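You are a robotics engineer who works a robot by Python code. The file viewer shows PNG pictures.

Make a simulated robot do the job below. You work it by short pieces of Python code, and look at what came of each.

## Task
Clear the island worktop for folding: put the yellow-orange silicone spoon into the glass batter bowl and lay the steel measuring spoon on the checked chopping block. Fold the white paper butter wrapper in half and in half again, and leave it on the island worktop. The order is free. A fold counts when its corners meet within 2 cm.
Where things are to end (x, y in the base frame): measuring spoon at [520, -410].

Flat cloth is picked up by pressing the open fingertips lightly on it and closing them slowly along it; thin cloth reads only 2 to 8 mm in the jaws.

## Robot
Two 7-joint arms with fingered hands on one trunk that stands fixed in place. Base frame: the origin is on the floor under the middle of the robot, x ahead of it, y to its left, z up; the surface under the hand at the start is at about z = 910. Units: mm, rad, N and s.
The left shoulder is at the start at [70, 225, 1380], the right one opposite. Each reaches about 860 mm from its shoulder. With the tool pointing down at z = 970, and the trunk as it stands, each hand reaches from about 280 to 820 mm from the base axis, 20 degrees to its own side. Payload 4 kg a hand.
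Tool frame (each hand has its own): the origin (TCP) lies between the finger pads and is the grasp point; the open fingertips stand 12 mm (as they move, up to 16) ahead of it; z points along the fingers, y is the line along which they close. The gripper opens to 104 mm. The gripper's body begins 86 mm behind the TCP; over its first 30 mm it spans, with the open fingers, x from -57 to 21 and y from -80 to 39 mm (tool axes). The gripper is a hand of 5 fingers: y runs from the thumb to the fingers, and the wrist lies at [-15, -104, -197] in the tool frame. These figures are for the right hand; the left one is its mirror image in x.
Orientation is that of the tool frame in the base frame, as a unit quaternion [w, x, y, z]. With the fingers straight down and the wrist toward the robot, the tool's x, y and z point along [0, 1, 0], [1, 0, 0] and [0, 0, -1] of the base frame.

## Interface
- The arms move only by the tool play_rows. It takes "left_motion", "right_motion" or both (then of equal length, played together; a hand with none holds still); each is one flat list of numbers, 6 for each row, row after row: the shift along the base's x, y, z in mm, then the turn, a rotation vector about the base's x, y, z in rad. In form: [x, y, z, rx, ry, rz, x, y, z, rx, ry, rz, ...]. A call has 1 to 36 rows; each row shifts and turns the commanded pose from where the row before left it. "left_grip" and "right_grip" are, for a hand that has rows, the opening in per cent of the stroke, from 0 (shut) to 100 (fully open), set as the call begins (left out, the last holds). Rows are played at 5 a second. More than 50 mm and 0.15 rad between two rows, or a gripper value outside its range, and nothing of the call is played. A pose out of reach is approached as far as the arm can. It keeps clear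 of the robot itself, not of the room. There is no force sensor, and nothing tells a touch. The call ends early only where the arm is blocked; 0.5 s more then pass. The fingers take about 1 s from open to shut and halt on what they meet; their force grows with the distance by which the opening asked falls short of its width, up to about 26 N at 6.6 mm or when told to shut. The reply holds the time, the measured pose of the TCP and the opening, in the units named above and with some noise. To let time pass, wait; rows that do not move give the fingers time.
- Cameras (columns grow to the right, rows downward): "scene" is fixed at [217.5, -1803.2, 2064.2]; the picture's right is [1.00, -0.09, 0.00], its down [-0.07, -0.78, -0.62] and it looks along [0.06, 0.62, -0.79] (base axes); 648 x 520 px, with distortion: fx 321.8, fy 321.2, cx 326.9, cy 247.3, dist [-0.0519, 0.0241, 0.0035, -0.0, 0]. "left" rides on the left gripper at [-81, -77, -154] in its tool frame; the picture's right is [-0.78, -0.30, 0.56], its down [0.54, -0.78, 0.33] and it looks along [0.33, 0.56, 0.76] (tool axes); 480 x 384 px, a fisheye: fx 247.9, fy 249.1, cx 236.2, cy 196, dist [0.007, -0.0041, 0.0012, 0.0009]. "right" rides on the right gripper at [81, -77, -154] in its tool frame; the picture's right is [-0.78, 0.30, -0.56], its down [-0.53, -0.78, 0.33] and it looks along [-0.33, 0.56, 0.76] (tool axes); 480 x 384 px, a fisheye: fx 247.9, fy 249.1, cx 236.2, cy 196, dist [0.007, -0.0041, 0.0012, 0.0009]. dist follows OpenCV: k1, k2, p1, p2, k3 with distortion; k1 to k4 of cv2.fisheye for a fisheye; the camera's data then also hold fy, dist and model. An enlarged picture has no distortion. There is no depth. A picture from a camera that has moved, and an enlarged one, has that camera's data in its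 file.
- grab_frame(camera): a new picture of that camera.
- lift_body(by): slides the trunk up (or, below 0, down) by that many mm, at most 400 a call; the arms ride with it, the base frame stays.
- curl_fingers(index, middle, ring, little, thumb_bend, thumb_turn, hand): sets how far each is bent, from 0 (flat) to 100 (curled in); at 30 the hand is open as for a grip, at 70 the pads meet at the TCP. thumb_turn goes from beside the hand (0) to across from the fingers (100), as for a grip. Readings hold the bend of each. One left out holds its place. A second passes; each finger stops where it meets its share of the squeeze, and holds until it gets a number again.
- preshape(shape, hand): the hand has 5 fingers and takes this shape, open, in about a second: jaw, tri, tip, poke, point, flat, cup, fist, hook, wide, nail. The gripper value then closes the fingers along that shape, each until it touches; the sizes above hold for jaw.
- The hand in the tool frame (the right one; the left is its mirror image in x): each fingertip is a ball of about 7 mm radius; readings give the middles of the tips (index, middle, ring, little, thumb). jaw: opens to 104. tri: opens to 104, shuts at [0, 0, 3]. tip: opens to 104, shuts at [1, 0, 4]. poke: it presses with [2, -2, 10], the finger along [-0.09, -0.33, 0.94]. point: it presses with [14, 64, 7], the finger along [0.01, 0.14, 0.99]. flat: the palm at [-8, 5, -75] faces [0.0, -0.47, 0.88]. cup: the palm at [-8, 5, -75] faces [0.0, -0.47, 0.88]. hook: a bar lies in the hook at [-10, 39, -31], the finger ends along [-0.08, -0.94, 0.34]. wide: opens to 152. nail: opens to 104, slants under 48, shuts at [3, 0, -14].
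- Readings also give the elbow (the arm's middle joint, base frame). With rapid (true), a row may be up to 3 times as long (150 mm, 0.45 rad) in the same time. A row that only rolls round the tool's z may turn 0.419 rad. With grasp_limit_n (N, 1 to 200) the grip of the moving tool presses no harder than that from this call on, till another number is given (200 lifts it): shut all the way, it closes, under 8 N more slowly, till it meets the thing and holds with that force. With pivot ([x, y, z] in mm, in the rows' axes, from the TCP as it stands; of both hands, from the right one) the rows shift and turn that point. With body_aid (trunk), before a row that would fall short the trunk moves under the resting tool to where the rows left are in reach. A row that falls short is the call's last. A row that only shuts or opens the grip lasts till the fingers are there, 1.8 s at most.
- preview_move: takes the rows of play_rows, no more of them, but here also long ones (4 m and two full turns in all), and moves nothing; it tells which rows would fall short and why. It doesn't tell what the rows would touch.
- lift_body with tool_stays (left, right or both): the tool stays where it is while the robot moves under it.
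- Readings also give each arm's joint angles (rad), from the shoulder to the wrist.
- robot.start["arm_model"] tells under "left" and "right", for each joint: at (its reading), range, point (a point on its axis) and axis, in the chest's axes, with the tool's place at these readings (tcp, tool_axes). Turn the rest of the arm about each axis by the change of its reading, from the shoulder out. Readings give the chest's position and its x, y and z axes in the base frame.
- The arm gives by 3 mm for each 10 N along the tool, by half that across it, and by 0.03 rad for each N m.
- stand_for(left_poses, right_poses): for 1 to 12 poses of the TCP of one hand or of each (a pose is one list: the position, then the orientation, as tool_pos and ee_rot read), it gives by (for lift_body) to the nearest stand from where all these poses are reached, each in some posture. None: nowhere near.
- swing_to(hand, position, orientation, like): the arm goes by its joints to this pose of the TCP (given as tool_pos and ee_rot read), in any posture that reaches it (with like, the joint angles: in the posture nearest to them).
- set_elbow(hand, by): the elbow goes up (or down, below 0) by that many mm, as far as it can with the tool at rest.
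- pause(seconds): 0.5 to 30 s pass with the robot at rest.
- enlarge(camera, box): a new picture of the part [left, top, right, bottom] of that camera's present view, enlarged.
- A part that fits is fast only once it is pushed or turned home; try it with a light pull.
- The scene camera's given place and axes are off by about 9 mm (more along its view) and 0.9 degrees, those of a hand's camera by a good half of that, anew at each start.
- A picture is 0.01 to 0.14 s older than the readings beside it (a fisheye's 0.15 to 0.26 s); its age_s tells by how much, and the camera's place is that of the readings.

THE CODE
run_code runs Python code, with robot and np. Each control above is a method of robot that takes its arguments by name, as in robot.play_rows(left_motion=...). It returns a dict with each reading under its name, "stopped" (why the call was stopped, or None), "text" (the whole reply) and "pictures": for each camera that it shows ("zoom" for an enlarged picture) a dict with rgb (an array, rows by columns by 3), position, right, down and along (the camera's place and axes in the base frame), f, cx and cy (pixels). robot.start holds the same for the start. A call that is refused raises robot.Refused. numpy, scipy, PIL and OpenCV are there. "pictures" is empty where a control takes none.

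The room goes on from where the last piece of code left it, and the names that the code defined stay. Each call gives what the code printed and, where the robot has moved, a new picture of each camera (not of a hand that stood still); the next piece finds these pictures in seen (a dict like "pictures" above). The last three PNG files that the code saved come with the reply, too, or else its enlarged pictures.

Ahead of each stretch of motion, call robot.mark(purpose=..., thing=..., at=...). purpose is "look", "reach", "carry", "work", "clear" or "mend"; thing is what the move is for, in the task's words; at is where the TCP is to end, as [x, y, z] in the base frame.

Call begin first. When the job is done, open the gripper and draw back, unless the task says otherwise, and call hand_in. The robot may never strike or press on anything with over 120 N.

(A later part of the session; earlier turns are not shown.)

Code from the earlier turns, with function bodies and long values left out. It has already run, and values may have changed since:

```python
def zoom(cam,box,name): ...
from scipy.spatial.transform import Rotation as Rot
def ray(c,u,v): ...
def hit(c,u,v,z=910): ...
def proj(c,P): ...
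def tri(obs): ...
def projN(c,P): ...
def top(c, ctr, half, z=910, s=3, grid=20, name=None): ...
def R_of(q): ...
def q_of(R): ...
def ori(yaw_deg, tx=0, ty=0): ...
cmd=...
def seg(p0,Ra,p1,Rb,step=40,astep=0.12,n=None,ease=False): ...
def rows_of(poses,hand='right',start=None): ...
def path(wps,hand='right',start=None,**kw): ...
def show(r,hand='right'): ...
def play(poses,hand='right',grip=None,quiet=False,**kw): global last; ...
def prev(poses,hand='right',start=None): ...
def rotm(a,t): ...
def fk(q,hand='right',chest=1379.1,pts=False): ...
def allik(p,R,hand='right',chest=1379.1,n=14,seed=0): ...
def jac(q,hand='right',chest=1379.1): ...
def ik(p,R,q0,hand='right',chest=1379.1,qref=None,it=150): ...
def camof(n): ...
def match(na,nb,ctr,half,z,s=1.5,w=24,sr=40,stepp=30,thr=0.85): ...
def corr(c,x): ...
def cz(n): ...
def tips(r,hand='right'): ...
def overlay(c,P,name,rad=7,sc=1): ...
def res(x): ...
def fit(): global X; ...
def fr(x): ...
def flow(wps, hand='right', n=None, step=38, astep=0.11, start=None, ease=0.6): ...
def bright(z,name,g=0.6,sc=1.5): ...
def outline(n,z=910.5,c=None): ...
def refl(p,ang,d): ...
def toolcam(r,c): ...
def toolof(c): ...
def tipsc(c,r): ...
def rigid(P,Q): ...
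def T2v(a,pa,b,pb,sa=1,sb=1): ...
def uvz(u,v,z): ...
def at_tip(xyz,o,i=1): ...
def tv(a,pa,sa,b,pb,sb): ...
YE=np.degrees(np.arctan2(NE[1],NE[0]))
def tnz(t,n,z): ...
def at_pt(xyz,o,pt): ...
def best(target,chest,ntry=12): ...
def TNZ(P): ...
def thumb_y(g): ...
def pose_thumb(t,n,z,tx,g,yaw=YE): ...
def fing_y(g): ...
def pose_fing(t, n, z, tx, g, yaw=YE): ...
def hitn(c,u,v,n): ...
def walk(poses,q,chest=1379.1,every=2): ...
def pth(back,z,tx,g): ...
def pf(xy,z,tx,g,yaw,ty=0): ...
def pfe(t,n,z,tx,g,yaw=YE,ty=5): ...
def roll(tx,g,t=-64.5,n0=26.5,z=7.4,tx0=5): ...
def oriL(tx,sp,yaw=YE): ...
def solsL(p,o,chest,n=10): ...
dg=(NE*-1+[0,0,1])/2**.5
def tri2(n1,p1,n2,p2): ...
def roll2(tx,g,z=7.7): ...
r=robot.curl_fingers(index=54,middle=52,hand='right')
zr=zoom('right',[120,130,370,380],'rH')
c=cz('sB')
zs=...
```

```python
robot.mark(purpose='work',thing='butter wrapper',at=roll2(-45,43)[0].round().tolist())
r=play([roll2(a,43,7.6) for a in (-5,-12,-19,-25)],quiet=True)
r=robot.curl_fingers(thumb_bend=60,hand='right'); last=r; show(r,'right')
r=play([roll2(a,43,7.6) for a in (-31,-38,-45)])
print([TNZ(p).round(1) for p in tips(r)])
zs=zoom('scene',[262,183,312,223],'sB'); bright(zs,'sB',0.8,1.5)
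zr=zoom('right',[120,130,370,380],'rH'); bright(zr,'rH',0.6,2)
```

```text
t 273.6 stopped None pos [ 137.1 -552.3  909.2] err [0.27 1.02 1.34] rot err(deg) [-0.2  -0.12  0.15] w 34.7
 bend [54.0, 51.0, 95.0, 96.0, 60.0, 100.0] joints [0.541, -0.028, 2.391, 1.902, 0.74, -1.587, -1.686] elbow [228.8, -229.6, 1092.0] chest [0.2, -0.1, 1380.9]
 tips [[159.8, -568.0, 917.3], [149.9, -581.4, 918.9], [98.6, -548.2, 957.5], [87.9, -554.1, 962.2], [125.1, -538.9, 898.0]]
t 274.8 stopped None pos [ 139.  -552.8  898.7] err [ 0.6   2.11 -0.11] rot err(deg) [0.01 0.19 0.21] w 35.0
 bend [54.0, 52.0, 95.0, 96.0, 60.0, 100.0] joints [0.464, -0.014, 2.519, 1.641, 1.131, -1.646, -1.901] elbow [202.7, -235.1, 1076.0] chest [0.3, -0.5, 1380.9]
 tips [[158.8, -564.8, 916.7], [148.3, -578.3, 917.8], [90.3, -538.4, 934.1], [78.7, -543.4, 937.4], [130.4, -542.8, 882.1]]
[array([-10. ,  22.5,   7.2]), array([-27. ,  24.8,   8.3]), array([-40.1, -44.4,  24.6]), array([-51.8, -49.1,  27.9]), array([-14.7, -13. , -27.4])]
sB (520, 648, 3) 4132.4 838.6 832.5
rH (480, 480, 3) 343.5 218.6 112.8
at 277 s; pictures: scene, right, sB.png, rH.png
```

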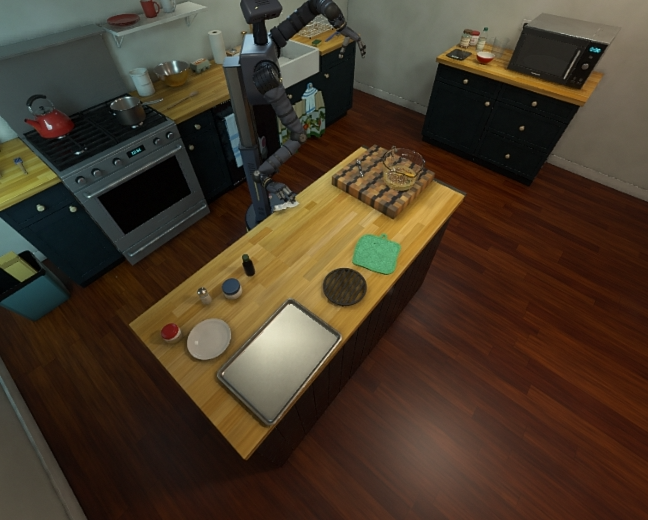

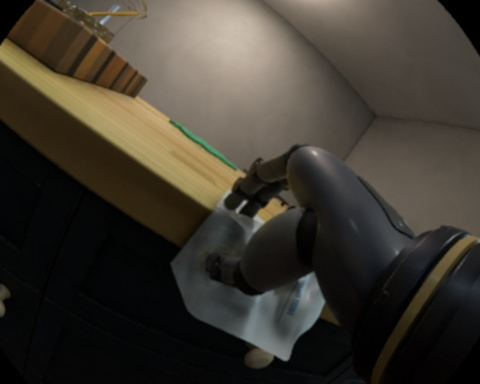

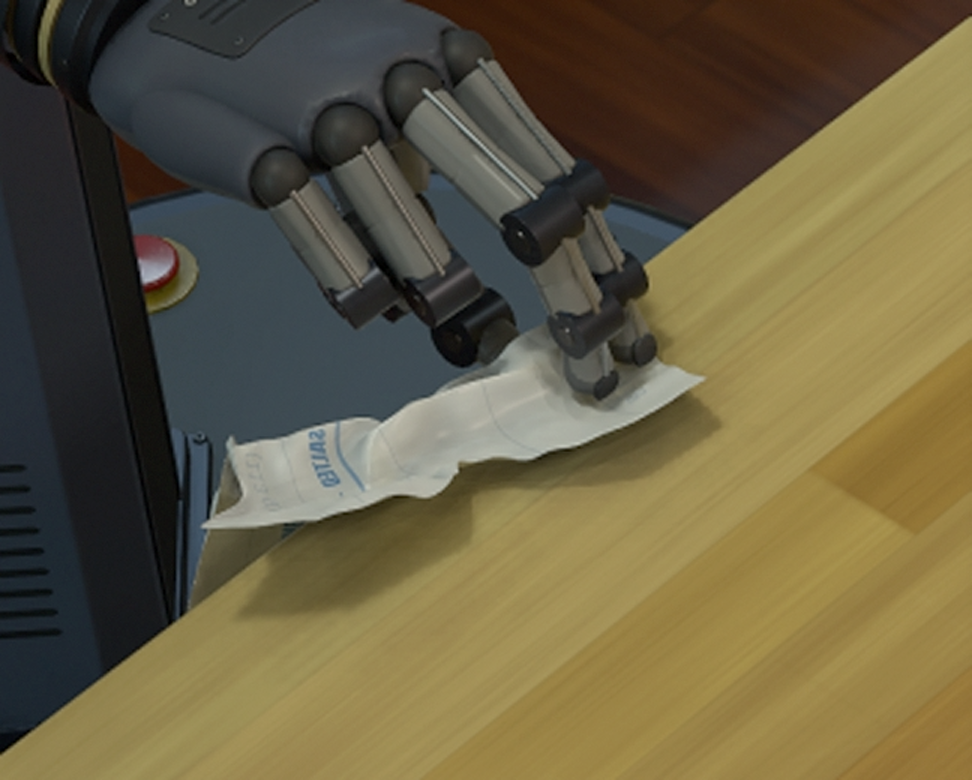

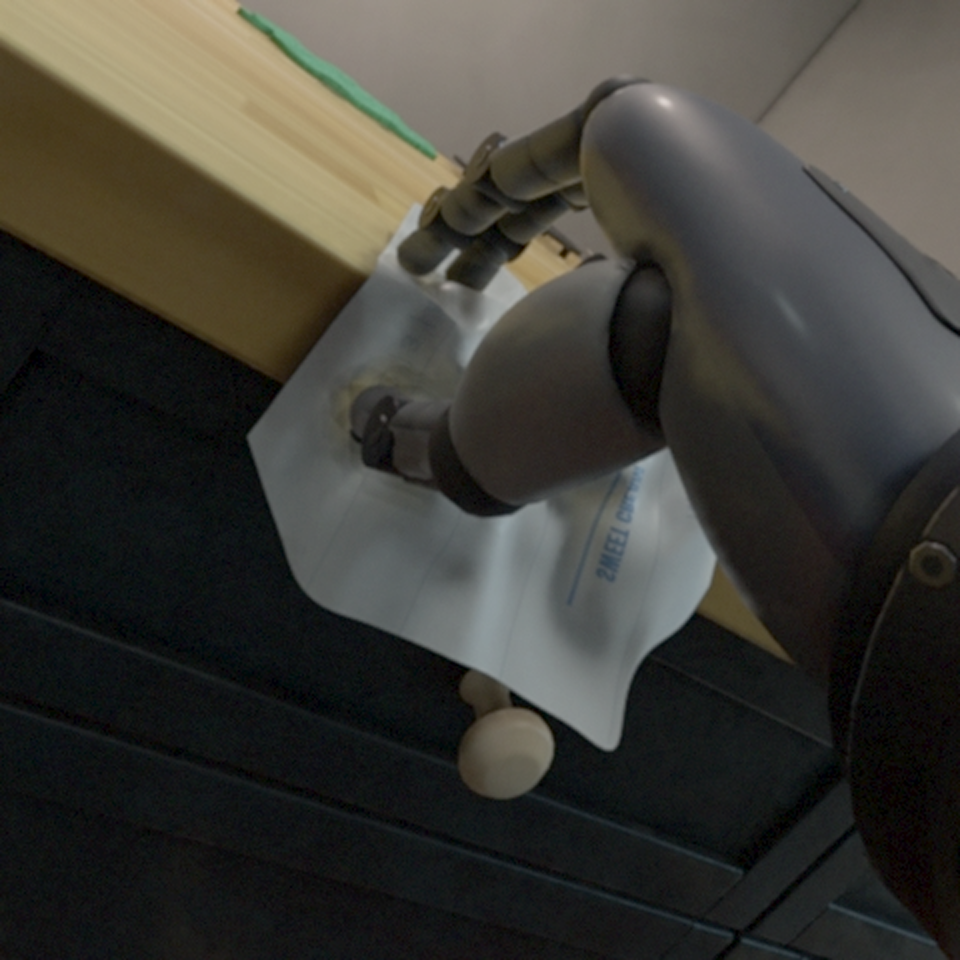

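```python
pR,oR=cmd['right']; yv=oR.apply([0,1,0])
ds=[0,0,0.7,1.8,3,4.5,6,7.5,9,10.5,12,14,16,18,20,22,23,23]
Pp=[(pR+dg*d+yv*7*min(1,d/20),oR) for d in ds]
robot.mark(purpose='work',thing='butter wrapper',at=Pp[-1][0].round().tolist())
r=play(Pp,grip=0,grasp_limit_n=7)
print([TNZ(p).round(1) for p in tips(r)])
zs=zoom('scene',[262,178,312,218],'sB'); bright(zs,'sB',0.8,1.5)
zr=zoom('right',[120,130,370,380],'rH'); bright(zr,'rH',0.6,2)
```

```text
t 281.4 stopped None pos [ 131.1 -546.9  919.1] err [ 0.67 -0.02 -0.93] rot err(deg) [-0.17  0.07  0.08] w 14.8
 bend [62.0, 60.0, 100.0, 100.0, 74.0, 100.0] joints [0.478, -0.019, 2.541, 1.728, 1.138, -1.695, -1.845] elbow [206.5, -227.4, 1078.1] chest [0.4, -0.2, 1380.0]
 tips [[146.9, -551.7, 929.7], [137.3, -563.9, 931.4], [79.0, -529.6, 962.7], [66.6, -534.8, 964.1], [132.5, -547.2, 920.3]]
[array([-9.2,  4.9, 20.2]), array([-24.6,   6.7,  21.9]), array([-41.9, -58.6,  53.2]), array([-54.3, -63.7,  54.6]), array([-16.2,  -8.5,  10.8])]
sB (520, 648, 3) 4123.6 837.5 895.8
rH (480, 480, 3) 343.5 218.6 112.8
at 282 s; pictures: scene, right, sB.png, rH.png
```

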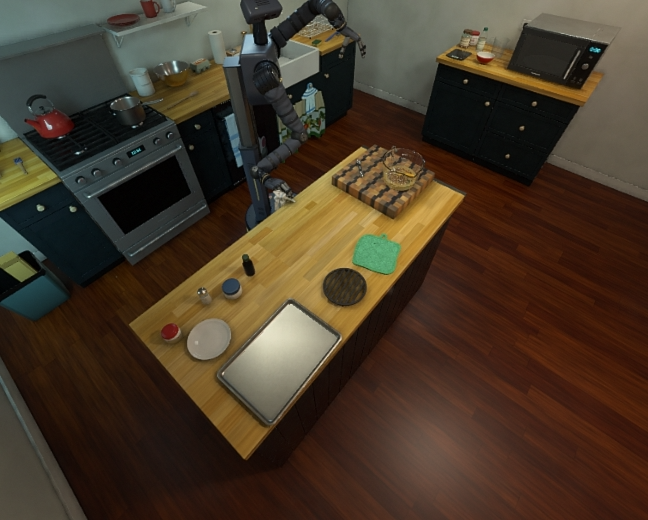

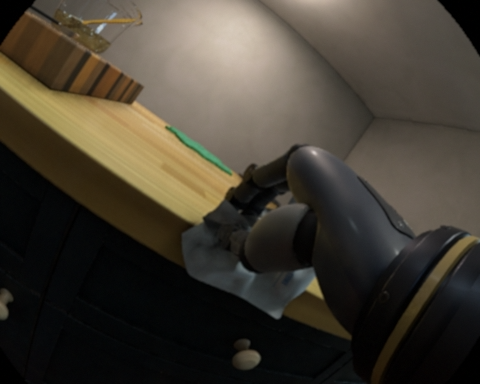

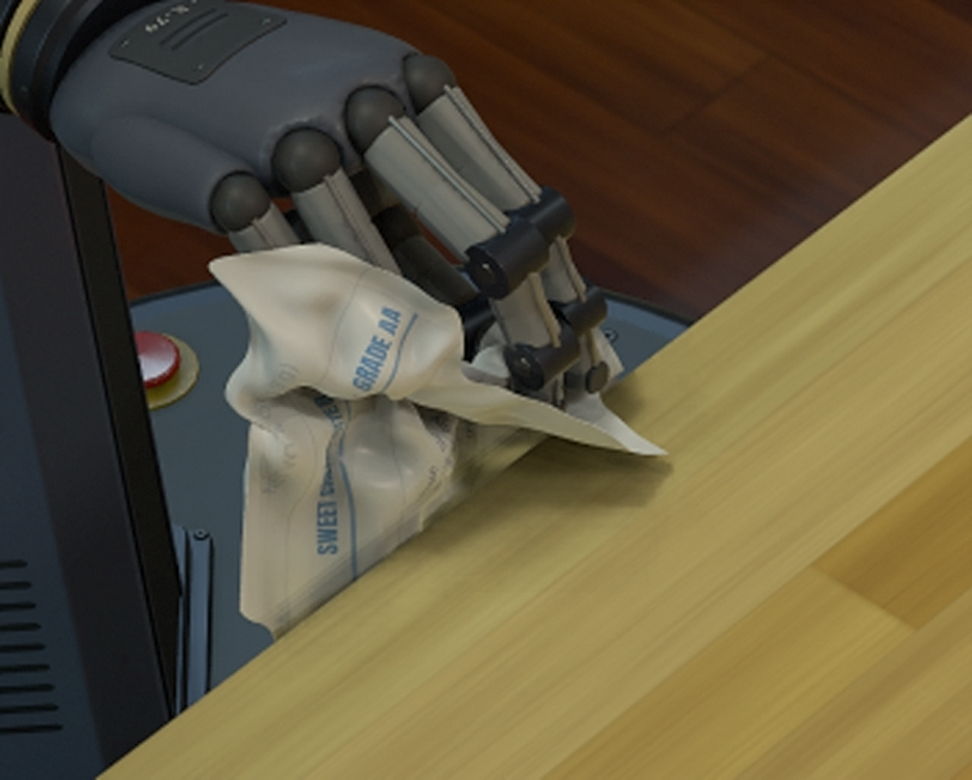

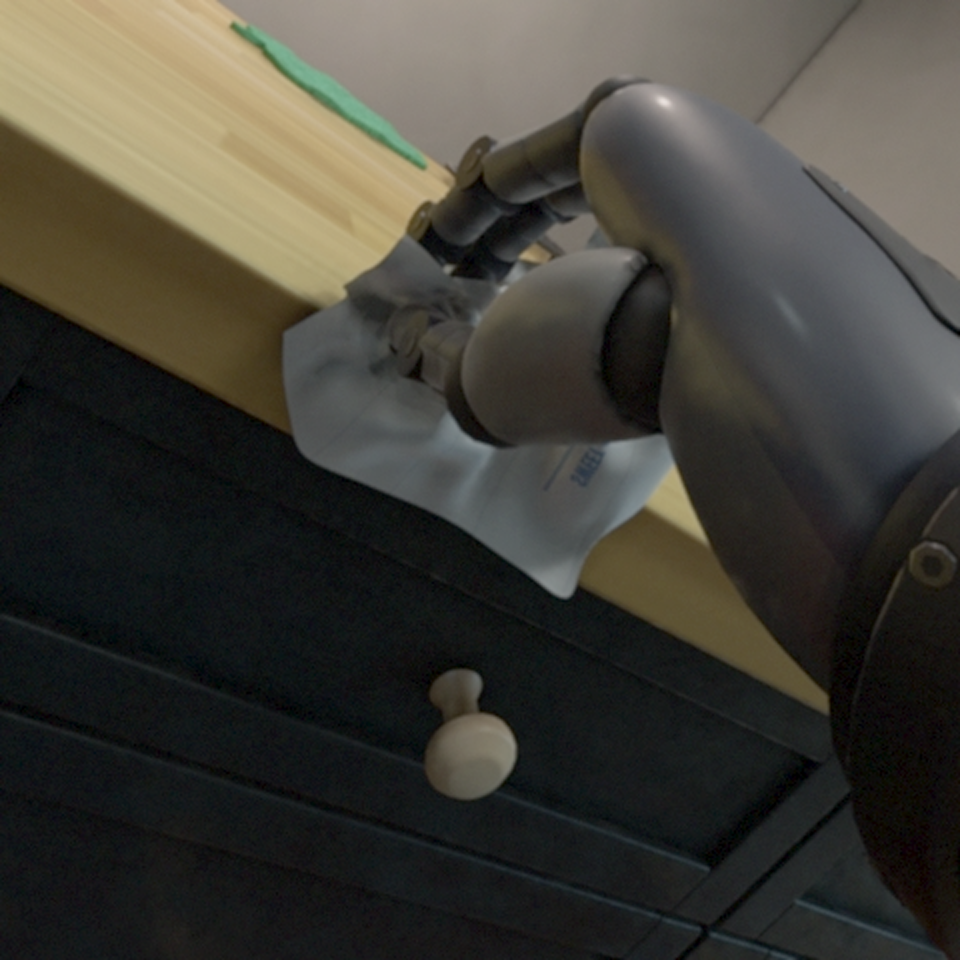

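```python
W=[(tnz(-18,-24,55),ori(YE,-43,0)),(tnz(-18,-5,110),ori(YE,-38,0)),(tnz(-18,70,118),ori(YE,-32,0)),(tnz(-18,115,105),ori(YE,-30,0))]
P=flow(W,step=26); print(len(P))
robot.mark(purpose='carry',thing='butter wrapper',at=W[-1][0].round().tolist())
rr=prev(P)
r=play(P)
zs=zoom('scene',[278,180,328,220],'sB'); bright(zs,'sB',0.8,1.5)
zr=zoom('right',[140,150,360,370],'rH'); bright(zr,'rH',0.6,2)
```

```text
12
every row is in reach
right fingertips at the last pose, as now bent (base frame): [[236.0, -641.0, 1020.0], [225.0, -653.0, 1021.0], [176.0, -627.0, 1068.0], [164.0, -633.0, 1071.0], [221.0, -636.0, 1015.0]]
t 285.0 stopped None pos [ 219.2 -636.  1013.4] err [ 0.99  0.08 -1.1 ] rot err(deg) [-0.07 -0.04  0.13] w 10.8
 bend [64.0, 62.0, 100.0, 100.0, 71.0, 100.0] joints [0.658, 0.07, 2.068, 2.004, 0.559, -1.527, -1.433] elbow [262.8, -267.3, 1115.6] chest [0.4, -0.1, 1380.1]
 tips [[236.5, -640.9, 1018.7], [225.1, -654.8, 1019.6], [176.1, -628.0, 1068.1], [164.1, -633.5, 1070.8], [222.5, -638.2, 1015.3]]
sB (520, 648, 3) 4132.4 632.4 871.2
rH (480, 480, 3) 411.7 204.2 89.0
at 285 s; pictures: scene, right, sB.png, rH.png
```

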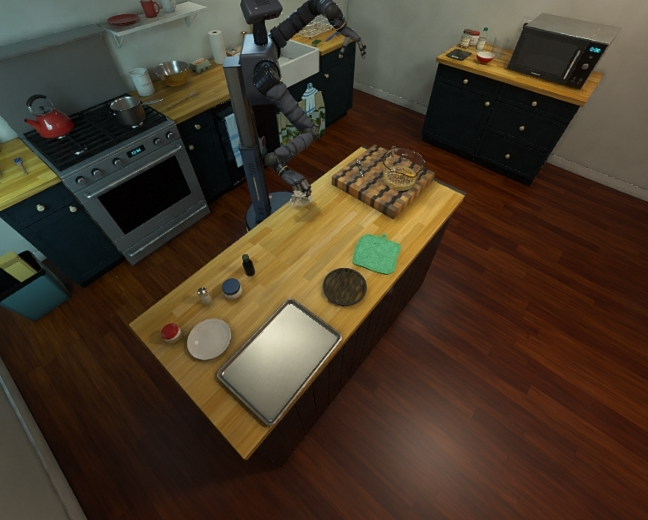

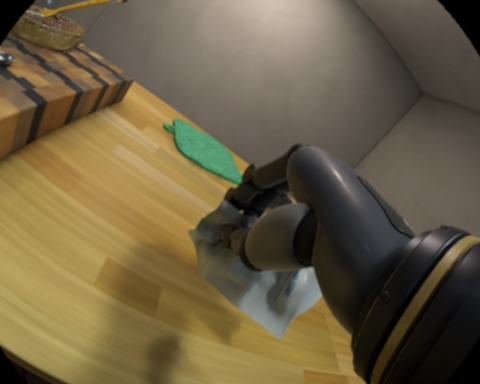

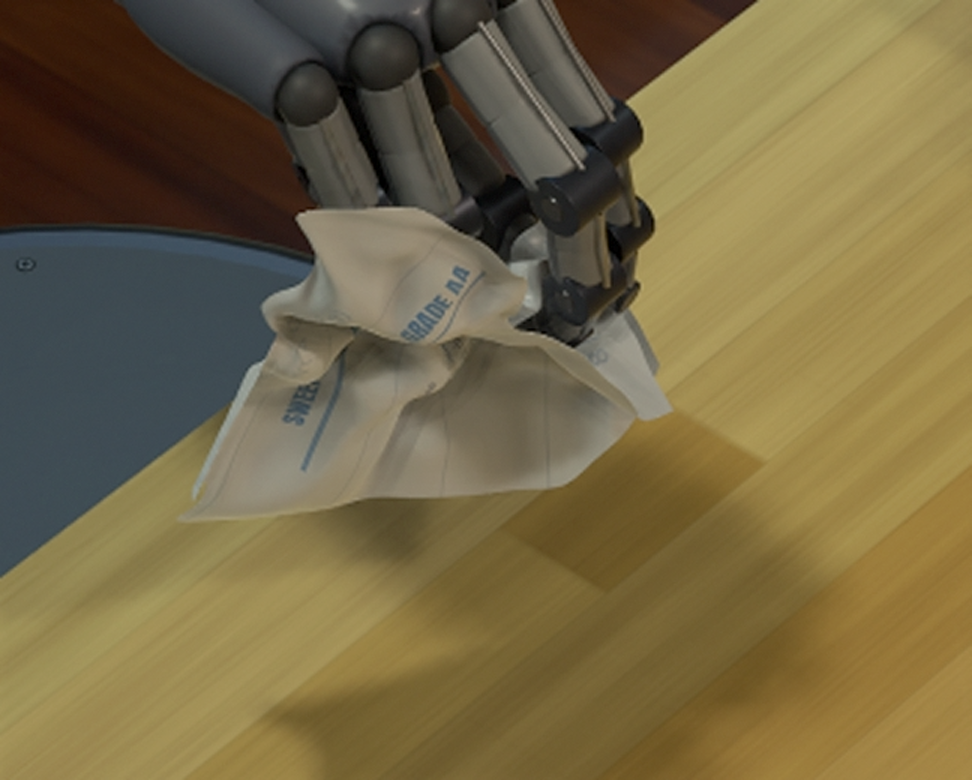

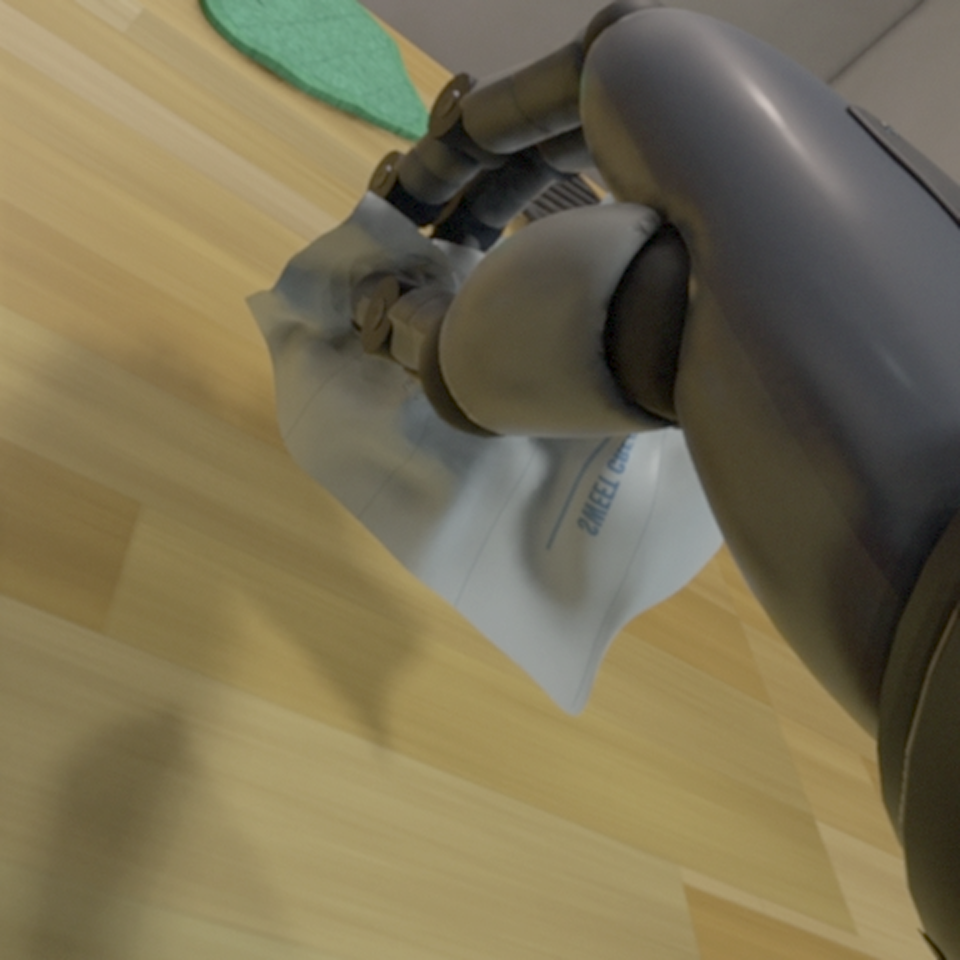

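```python
pT=np.array(last['right_tool_pos']); RT=R_of(last['right_ee_rot']); SH={}
for nm,a,b in [('L',(178,520),(573,714)),('J',(560,486),(292,452)),('linestart',(304,470),(548,548)),('K',(350,500),(457,605)),('I',(640,418),(247,299))]:
    P,e=tv('sB',a,1.5,'rH',b,2); SH[nm]=RT.inv().apply(P-pT); print(nm,TNZ(P).round(),SH[nm].round(),round(e,1))
c=cz('sB')
for nm,a,zs in [('F',(671,412),(65,80)),('A',(299,212),(120,140)),('apex-',(265,312),(110,130))]:
    print(nm,[TNZ(hit(c,a[0]/1.5,a[1]/1.5,909.5+z)).round() for z in zs])
```

```text
L [-108.   73.   65.] [-91. -57.  12.] 0.2
J [-29. 124.  48.] [-12. -21.  52.] 3.2
linestart [-88.  99.  83.] [-71. -26.  10.] 0.4
K [-75.  94.  59.] [-57. -42.  28.] 4.2
I [ -4. 140.  67.] [13.  3. 44.] 5.0
F [array([ -1., 142.,  65.]), array([-12., 153.,  80.])]
A [array([-49.,  64., 120.]), array([-64.,  81., 140.])]
apex- [array([-73.,  75., 110.]), array([-87.,  91., 130.])]
at 285 s; pictures: none, as the robot has not moved
```

```python
def oroll(tx,rho,yaw=YE): return ori(yaw,tx)*Rot.from_euler('z',rho,degrees=True)
oS=oroll(-56,-26); pS=tnz(-15,112,37)
P=flow([(tnz(-17,124,80),oroll(-46,-16)),(tnz(-15,122,55),oroll(-55,-25)),(pS,oS)],step=16,astep=0.1)
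rr=prev(P)
for p,R in P[::2]+P[-1:]:
    print(TNZ(p).round(),{k:TNZ(p+R.apply(v)).round().tolist() for k,v in SH.items() if k in 'LJK'},'cam',TNZ(p+R.apply([81,-77,-154])).round())
if 'every row' in rr['text']:
    robot.mark(purpose='carry',thing='butter wrapper',at=pS.round().tolist())
    r=play(P)
    print([TNZ(p).round(1) for p in tips(r)])
    zs=zoom('scene',[278,184,328,224],'sB'); bright(zs,'sB',0.8,1.5)
    zr=zoom('right',[140,150,360,370],'rH'); bright(zr,'rH',0.6,2)
```

```text
every row is in reach
right fingertips at the last pose, as now bent (base frame): [[235.0, -626.0, 953.0], [228.0, -641.0, 961.0], [166.0, -613.0, 988.0], [156.0, -619.0, 994.0], [222.0, -630.0, 948.0]]
[-18. 117. 103.] {'L': [-110.0, 77.0, 65.0], 'J': [-31.0, 127.0, 48.0], 'K': [-77.0, 97.0, 59.0]} cam [ 61. -32. 192.]
[-18. 121.  96.] {'L': [-115.0, 93.0, 59.0], 'J': [-33.0, 138.0, 43.0], 'K': [-80.0, 111.0, 54.0]} cam [ 54. -41. 164.]
[-17. 124.  82.] {'L': [-120.0, 110.0, 51.0], 'J': [-34.0, 149.0, 33.0], 'K': [-83.0, 126.0, 45.0]} cam [ 41. -52. 123.]
[-16. 123.  62.] {'L': [-122.0, 122.0, 41.0], 'J': [-35.0, 156.0, 19.0], 'K': [-85.0, 135.0, 33.0]} cam [ 30. -62.  74.]
[-15. 116.  43.] {'L': [-121.0, 120.0, 26.0], 'J': [-34.0, 152.0, 3.0], 'K': [-84.0, 132.0, 17.0]} cam [ 25. -70.  44.]
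[-15. 112.  37.] {'L': [-122.0, 116.0, 21.0], 'J': [-35.0, 148.0, -3.0], 'K': [-85.0, 128.0, 11.0]} cam [ 24. -74.  36.]
t 287.4 stopped None pos [ 218.8 -630.8  945.4] err [ 0.58  1.03 -1.1 ] rot err(deg) [ 0.11 -0.12  0.05] w 10.8
 bend [64.0, 62.0, 100.0, 100.0, 71.0, 100.0] joints [0.396, 0.089, 2.199, 1.494, 1.18, -1.635, -2.171] elbow [184.4, -270.6, 1072.6] chest [0.3, -0.2, 1379.7]
 tips [[235.5, -626.4, 952.5], [228.7, -641.0, 960.4], [166.4, -612.3, 988.1], [156.2, -619.5, 993.2], [222.2, -630.5, 948.2]]
[array([  1.1, 120.3,  43. ]), array([-14.1, 125.9,  50.9]), array([-38.1,  61.7,  78.6]), array([-50.4,  59.6,  83.7]), array([-11.3, 113.9,  38.7])]
sB (520, 648, 3) 4132.4 631.9 819.2
rH (480, 480, 3) 411.7 204.2 89.0
at 287 s; pictures: scene, right, sB.png, rH.png
```

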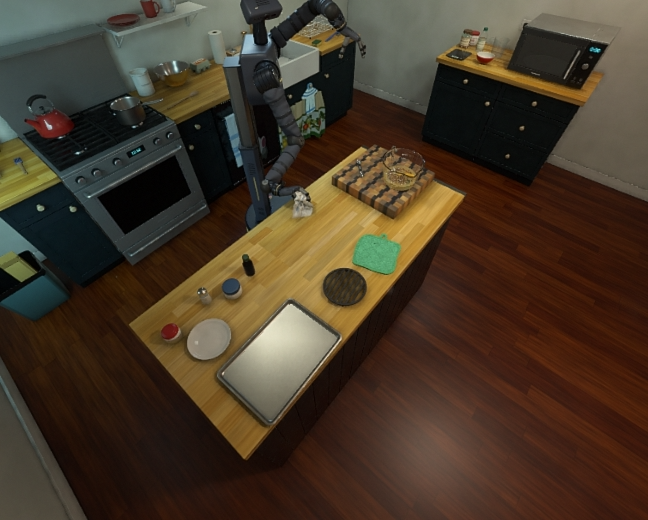

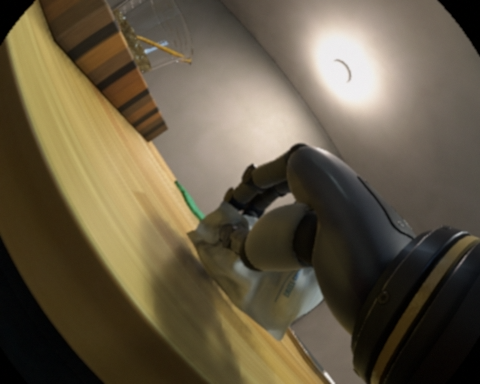

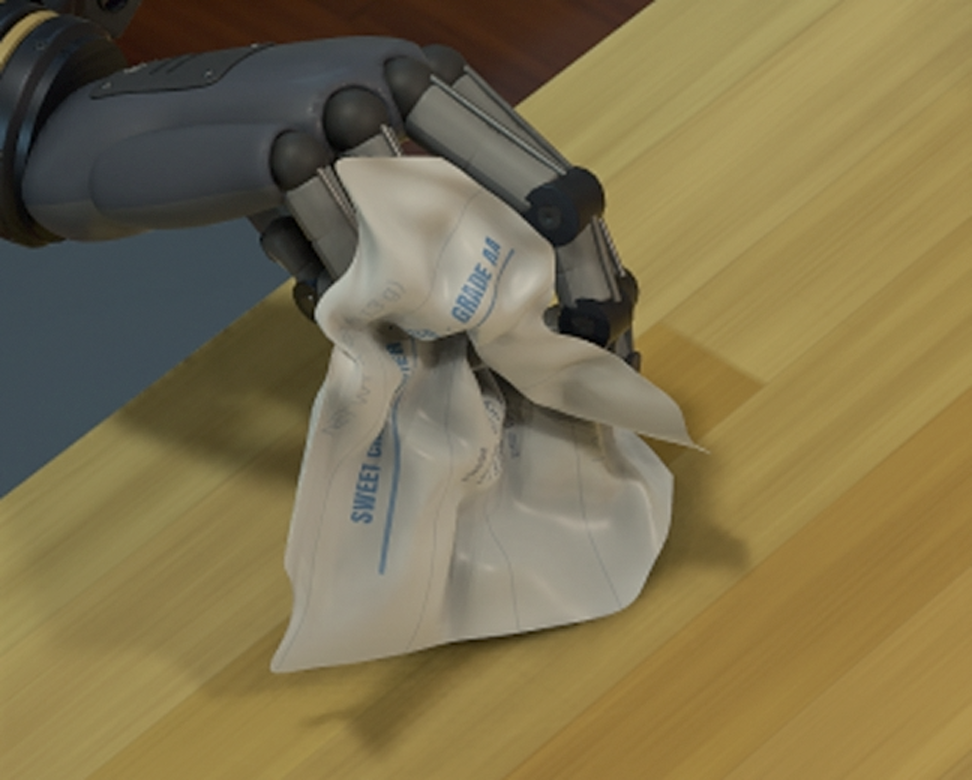

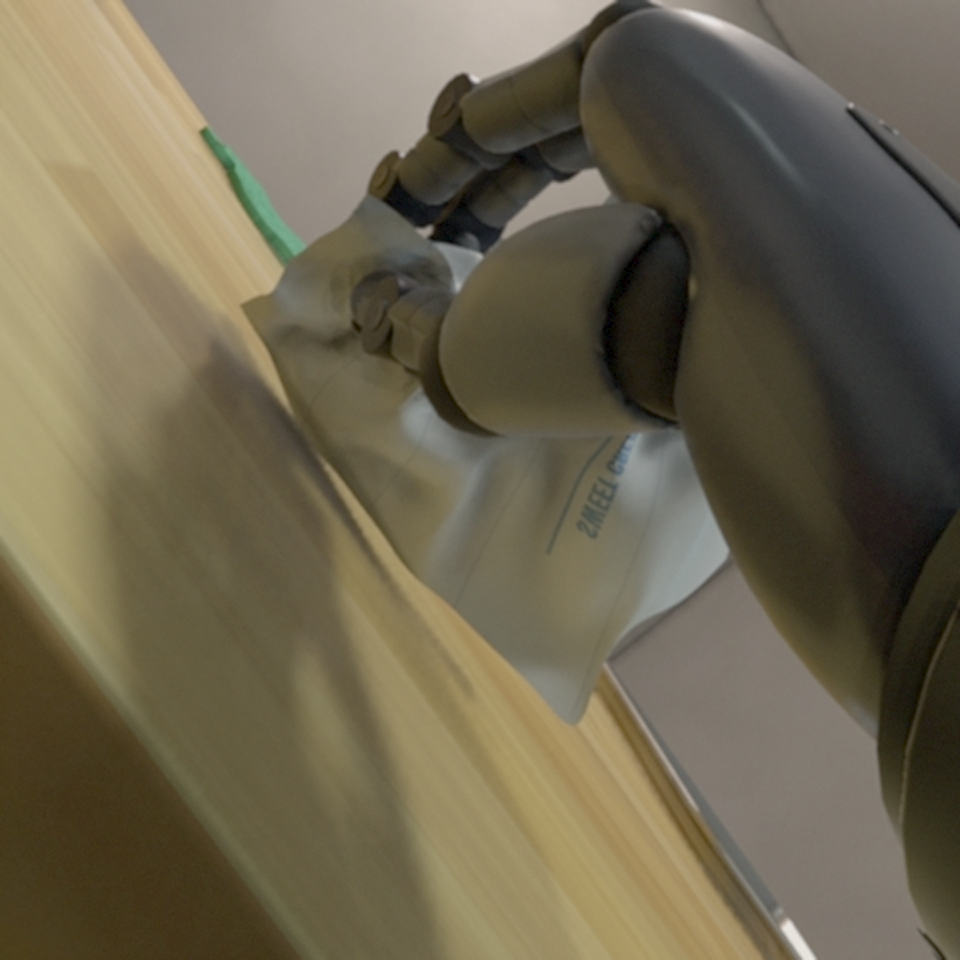

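```python
def pth2(t,n,z,tx,rho,ty_):
    o=oroll(tx,rho); return (at_pt(tnz(t,n,z),o,[0,ty_,3]),o)
R_=[pth2(*a) for a in [(-11,118,37,-55,-25,-6),(-10,120,33,-52,-22,-16),(-6,120,29,-48,-18,-27),(3,120,27,-43,-13,-34),(15,119,26,-37,-8,-34),(28,118,27,-31,-4,-34),(40,117,31,-25,0,-34),(48,116,42,-19,0,-34),(52,115,56,-14,0,-34),(53,115,64,-10,0,-34)]]
robot.mark(purpose='clear',thing='butter wrapper',at=R_[-1][0].round().tolist())
rr=prev(R_)
r=play(R_,grip=50,grasp_limit_n=200)
zs=zoom('scene',[272,188,322,228],'sB'); bright(zs,'sB',0.8,1.5)
zr=zoom('right',[160,150,390,380],'rH'); bright(zr,'rH',0.6,2)
```

```text
every row is in reach
right fingertips at the last pose, as now bent (base frame): [[310.0, -614.0, 982.0], [299.0, -628.0, 982.0], [264.0, -615.0, 1045.0], [253.0, -622.0, 1050.0], [296.0, -611.0, 982.0]]
t 289.9 stopped None pos [ 292.5 -608.7  982.8] err [0.67 0.78 0.44] rot err(deg) [-0.22 -0.18  0.07] w 51.6
 bend [50.0, 50.0, 95.0, 96.0, 51.0, 100.0] joints [0.934, 0.014, 1.936, 1.97, -0.04, -1.374, -1.422] elbow [330.8, -249.2, 1174.7] chest [0.7, -0.4, 1380.0]
 tips [[322.3, -626.6, 984.7], [309.2, -639.0, 984.9], [262.8, -614.1, 1036.2], [252.3, -620.3, 1042.8], [269.1, -586.0, 973.6]]
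sB (520, 648, 3) 4141.2 710.1 768.9
rH (480, 480, 3) 365.7 143.7 79.1
at 290 s; pictures: scene, right, sB.png, rH.png
```

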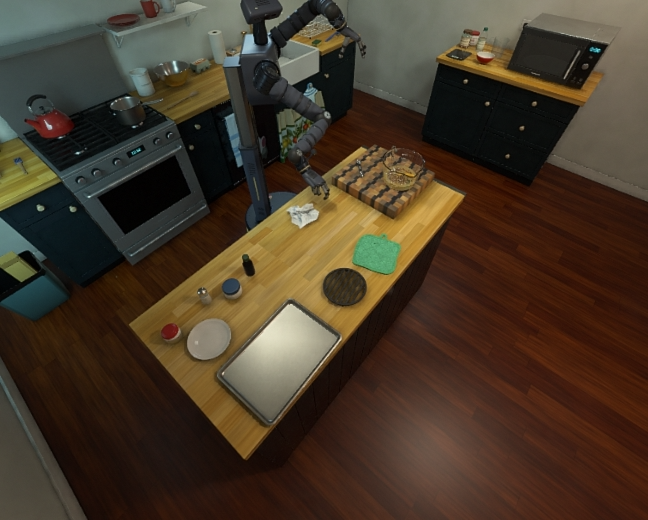

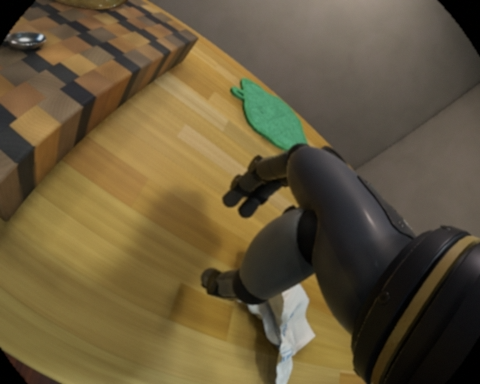

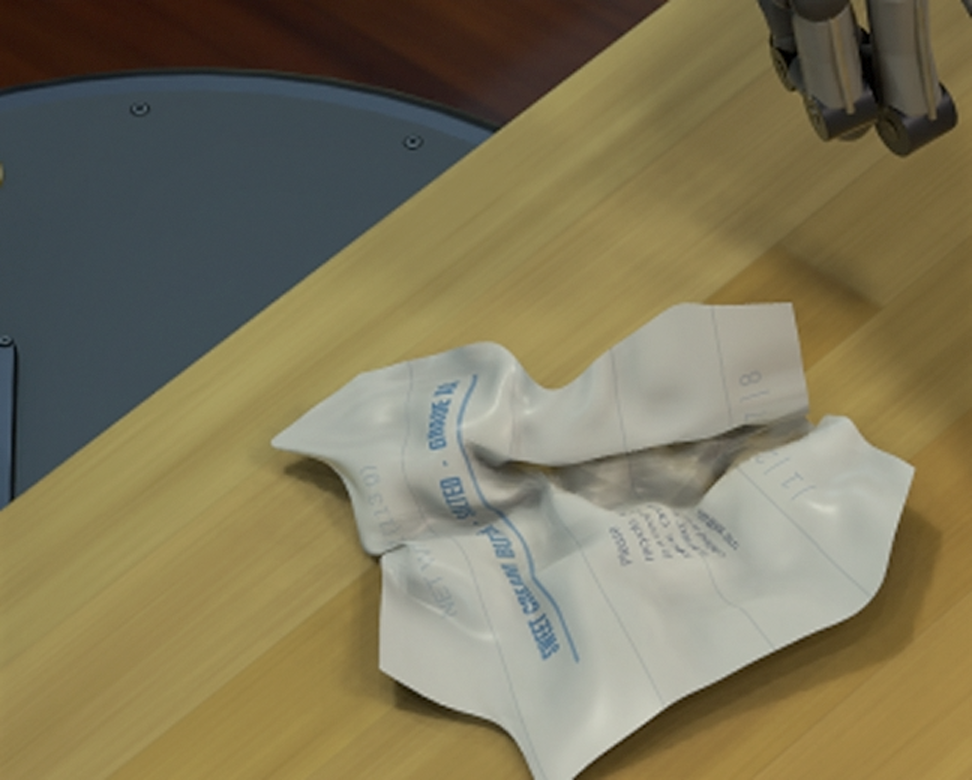

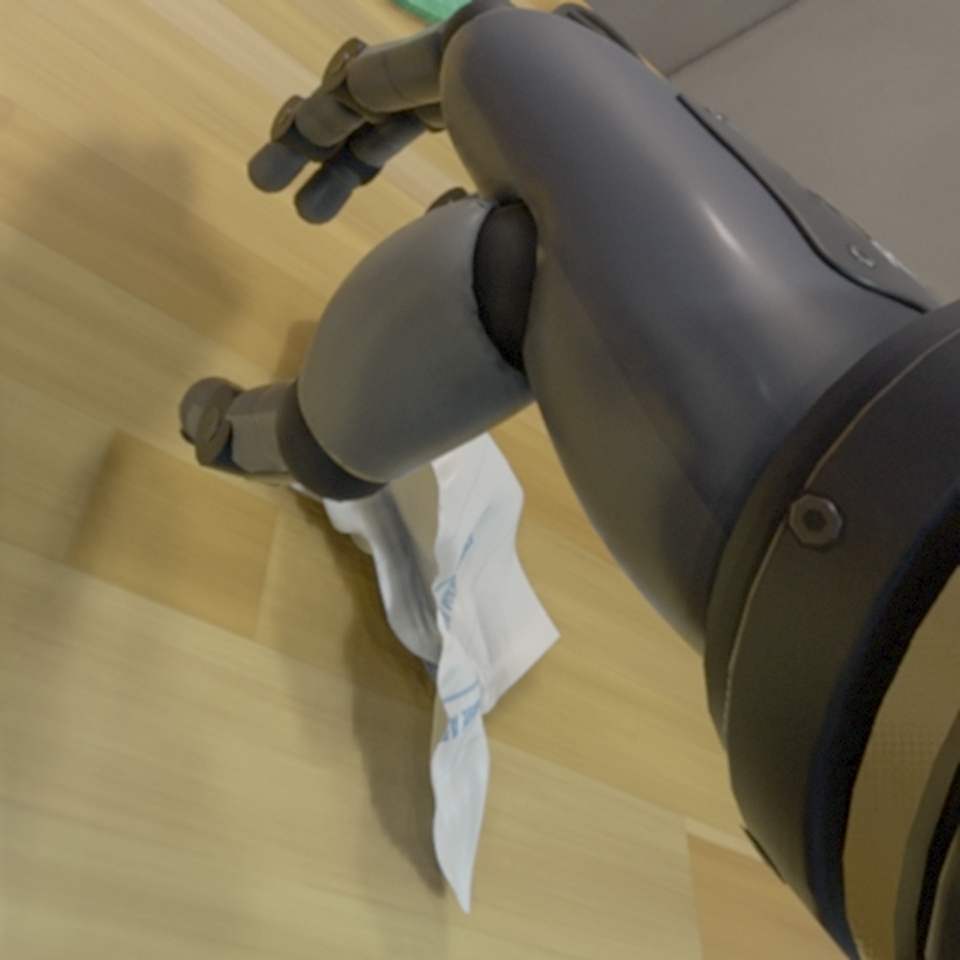

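```python
for nm,a,b in [('A',(270,444),(467,912)),('N',(380,668),(559,634)),('apex-',(375,555),(487,711)),('lineend',(476,375),(443,702)),('E',(683,304),(432,462))]:
    P,e=tv('sB',a,1.5,'rH',b,2); print(nm,TNZ(P).round(),round(e,1))
zs=zoom('scene',[283,200,323,232],'sC'); bright(zs,'sC',0.9,1.6)
c=cz('sB')
for nm,a,zs in [('I',(915,468),(8,14)),('I shadow',(935,515),(0,)),('F',(792,303),(40,55)),('F shadow',(885,310),(0,)),('J',(880,592),(10,16)),('apex+',(808,430),(2,6)),('dot1',(480,527),(1,5)),('D',(550,388),(30,40))]:
    print(nm,[TNZ(hit(c,a[0]/1.5,a[1]/1.5,909.5+z)).round() for z in zs])
```

```text
A [-95.  44.   9.] 0.0
N [-137.  125.   14.] 0.3
apex- [-105.   93.    8.] 1.0
lineend [-59.  85.  32.] 0.1
E [-25. 132.  60.] 3.3
sC (520, 648, 3) 4795.6 680.6 728.7
I [array([  5., 177.,   8.]), array([  1., 181.,  14.])]
I shadow [array([  2., 187.,   0.])]
F [array([  6., 136.,  40.]), array([ -5., 146.,  55.])]
F shadow [array([ 50., 127.,   0.])]
J [array([-35., 200.,  10.]), array([-39., 204.,  16.])]
apex+ [array([  2., 143.,   2.]), array([ -1., 146.,   6.])]
dot1 [array([-77., 101.,   1.]), array([-80., 104.,   5.])]
D [array([-49., 102.,  30.]), array([-56., 109.,  40.])]
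at 290 s; pictures: sC.png
```

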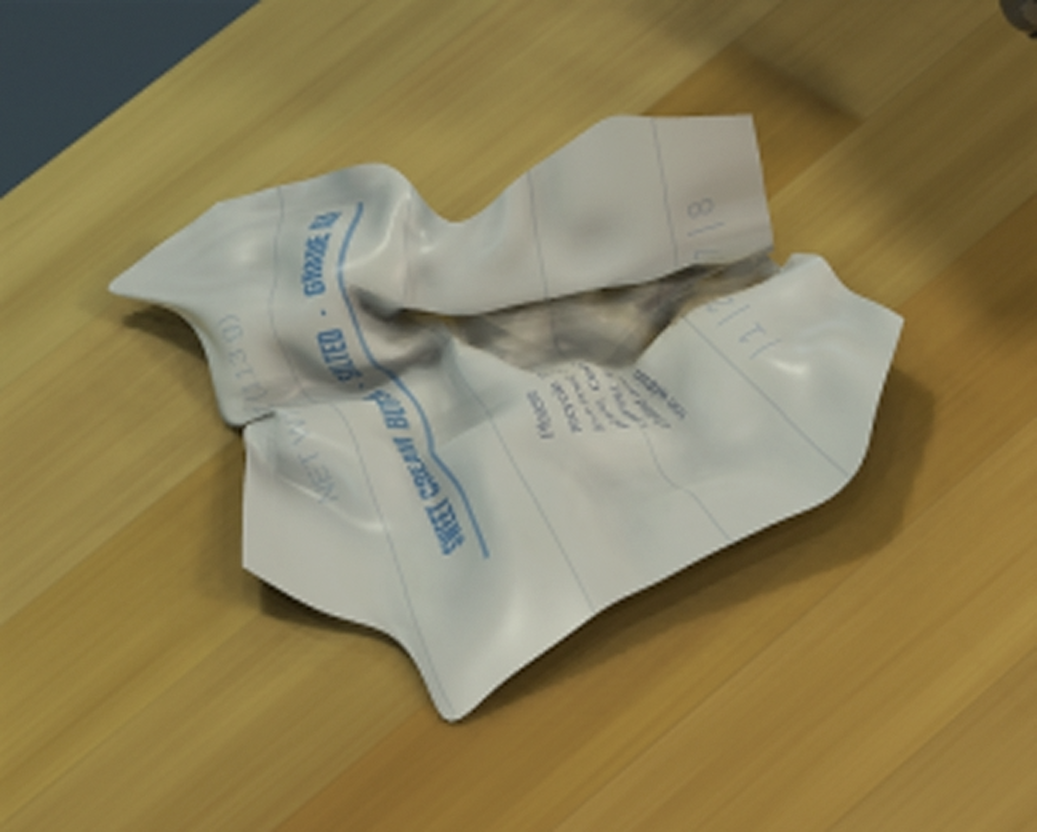

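```python
O=np.array([-85,100.]); ev=np.array([0.91,0.42]); ein=np.array([-0.42,0.91]); yC=YE-24.8
def cf_(v,i,z): p=O+ev*v+ein*i; return tnz(p[0],p[1],z)
def CF(P): d=TNZ(P); return np.array([(d[:2]-O)@ev,(d[:2]-O)@ein,d[2]])
def pfc(v,i,z,tx,fy,yaw=None,ty=0):
    o=ori(yC if yaw is None else yaw,tx,ty); return (at_pt(cf_(v,i,z),o,[0,fy,4]),o)
P=flow([(tnz(10,110,100),ori(-55,-5)),(tnz(-45,85,92),ori(-65,-2)),pfc(0,8,52,0,35)],step=28)
robot.mark(purpose='reach',thing='butter wrapper',at=pfc(0,8,8,0,35)[0].round().tolist())
rr=prev(P); r=play(P,grip=54)
print([CF(p).round(1) for p in tips(r)])
zs=zoom('scene',[278,196,324,233],'sB'); bright(zs,'sB',0.8,1.5)
zr=zoom('right',[110,130,310,330],'rH'); bright(zr,'rH',0.7,2)
```

```text
every row is in reach
right fingertips at the last pose, as now bent (base frame): [[171.0, -674.0, 961.0], [154.0, -680.0, 961.0], [125.0, -648.0, 1020.0], [114.0, -650.0, 1027.0], [140.0, -614.0, 962.0]]
t 292.1 stopped None pos [ 150.4 -647.9  965.3] err [-0.46 -0.65 -0.2 ] rot err(deg) [0.23 0.04 0.31] w 55.1
 bend [49.0, 49.0, 95.0, 96.0, 49.0, 100.0] joints [0.878, 0.246, 2.056, 1.937, -0.26, -1.325, -1.199] elbow [305.9, -322.5, 1168.4] chest [0.5, -0.3, 1380.2]
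 tips [[170.8, -677.5, 960.5], [154.1, -683.0, 961.9], [124.6, -649.9, 1020.9], [112.9, -652.3, 1027.9], [138.3, -614.1, 962.6]]
[array([ 8.5,  8.3, 51. ]), array([-9.2,  7.7, 52.4]), array([-25.7, -33.6, 111.4]), array([-37.5, -35.3, 118.4]), array([ -0.4, -62.6,  53.1])]
sB (520, 648, 3) 4475.1 685.5 718.4
rH (480, 480, 3) 496.6 310.5 149.6
at 292 s; pictures: scene, right, sB.png, rH.png
```

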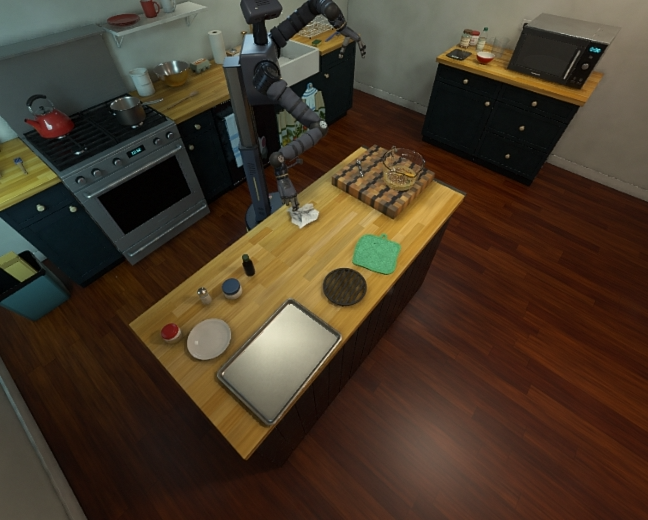

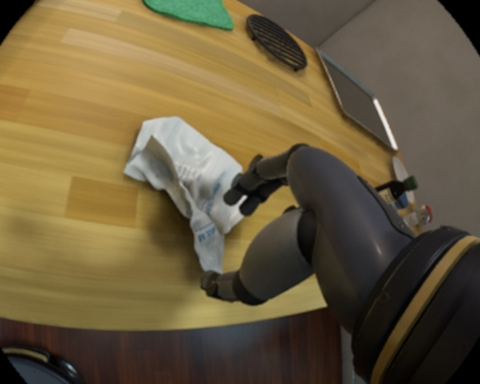

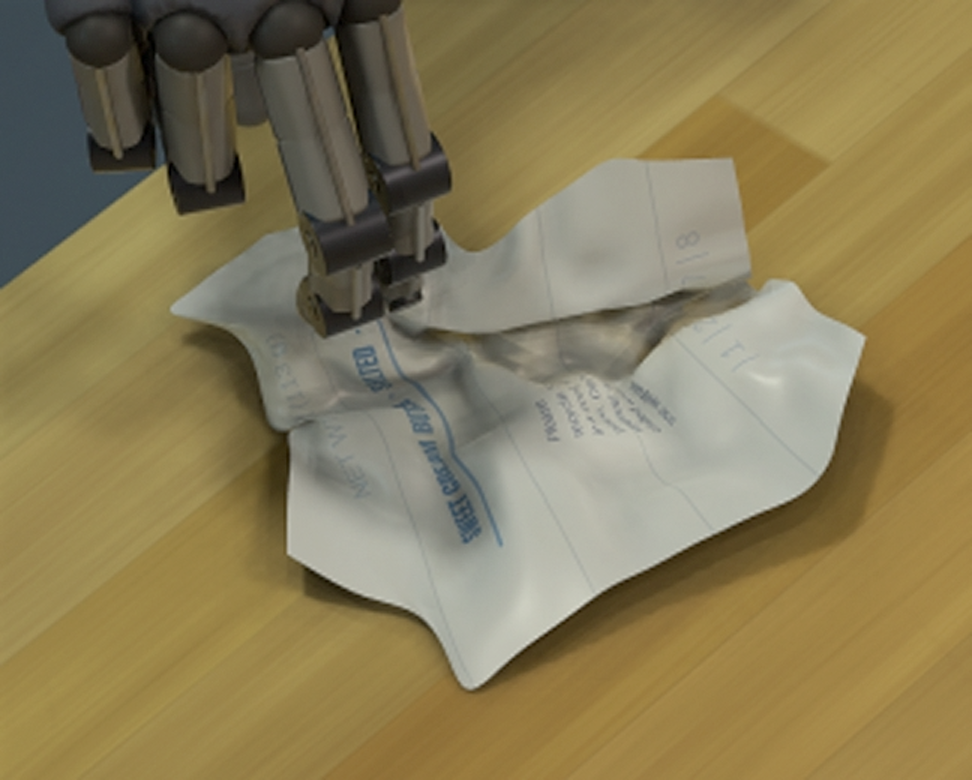

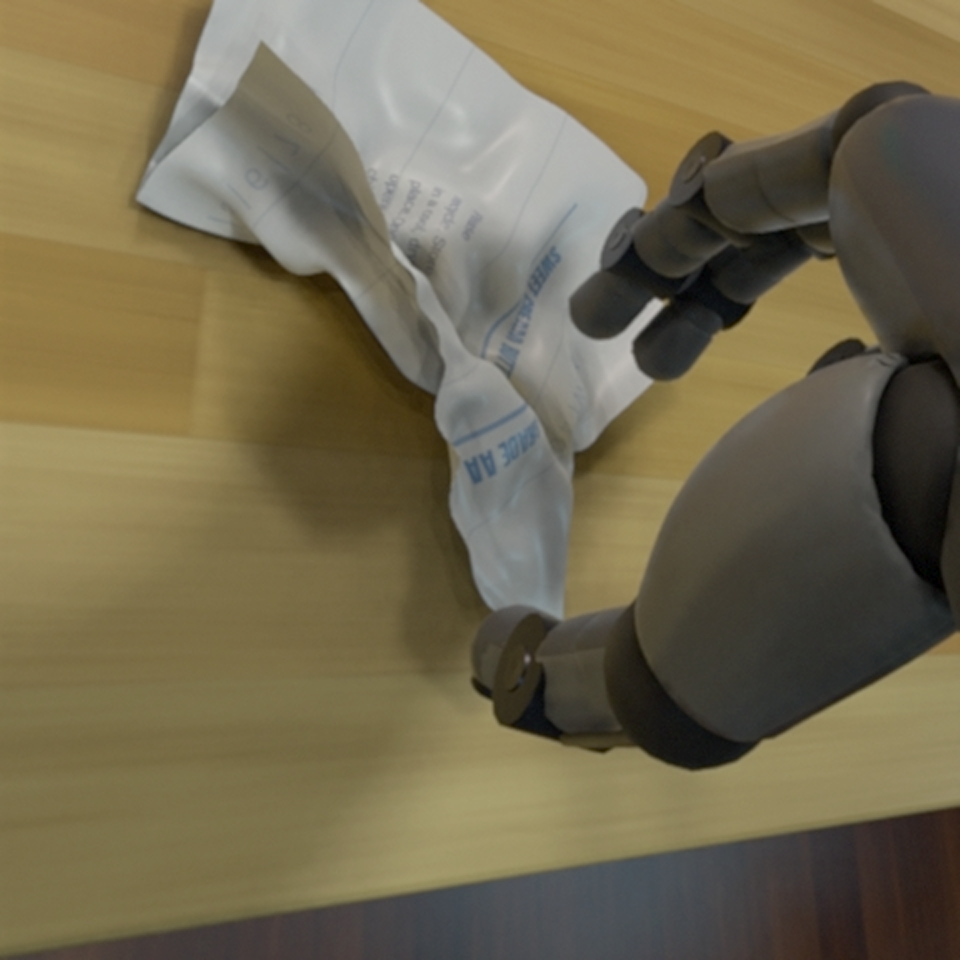

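```python
for nm,a,b in [('F',(733,158),(262,42)),('apex+',(752,292),(135,200)),('B',(265,235),(478,592)),('linestart',(501,545),(576,204)),('8',(687,241),(298,121)),('E',(612,158),(333,112)),('V1end-',(290,430),(590,449)),('L',(470,689),(647,187))]:
    P,e=tv('sB',a,1.5,'rH',b,2); print(nm,CF(P).round(),round(e,1))
print('lineend',CF(tnz(-59,85,32)).round(),'A',CF(tnz(-95,44,9)).round(),'N',CF(tnz(-137,125,14)).round())
c=cz('sB')
for nm,a,zs in [('dot1',(393,397),(0,4)),('crease edge',(275,428),(2,6)),('SALTED end',(365,347),(8,14))]:
    print(nm,[CF(hit(c,a[0]/1.5,a[1]/1.5,909.5+z)).round() for z in zs])
c=cz('rH')
for nm,a,zs in [('thin end',(452,505),(20,28)),('lineend',(455,443),(32,))]:
    print(nm,[CF(hit(c,a[0]/2,a[1]/2,909.5+z)).round() for z in zs])
```

```text
F [90. 11. 57.] 1.6
apex+ [97. -1. -1.] 2.3
B [ -6. -48.  21.] 0.4
linestart [ 8. 60. 11.] 1.3
8 [77. 13. 38.] 0.9
E [68.  2. 61.] 3.4
V1end- [-22.   1.   8.] 1.9
L [-13.  90.   1.] 1.7
lineend [ 17. -25.  32.] A [-33. -47.   9.] N [-37.  45.  14.]
dot1 [array([ 8., -5.,  0.]), array([ 6., -1.,  4.])]
crease edge [array([-22.,  -6.,   2.]), array([-23.,  -2.,   6.])]
SALTED end [array([  5., -16.,   8.]), array([  4., -10.,  14.])]
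thin end [array([  7., -34.,  20.]), array([ 10., -37.,  28.])]
lineend [array([ 16., -27.,  32.])]
at 292 s; pictures: none, as the robot has not moved
```

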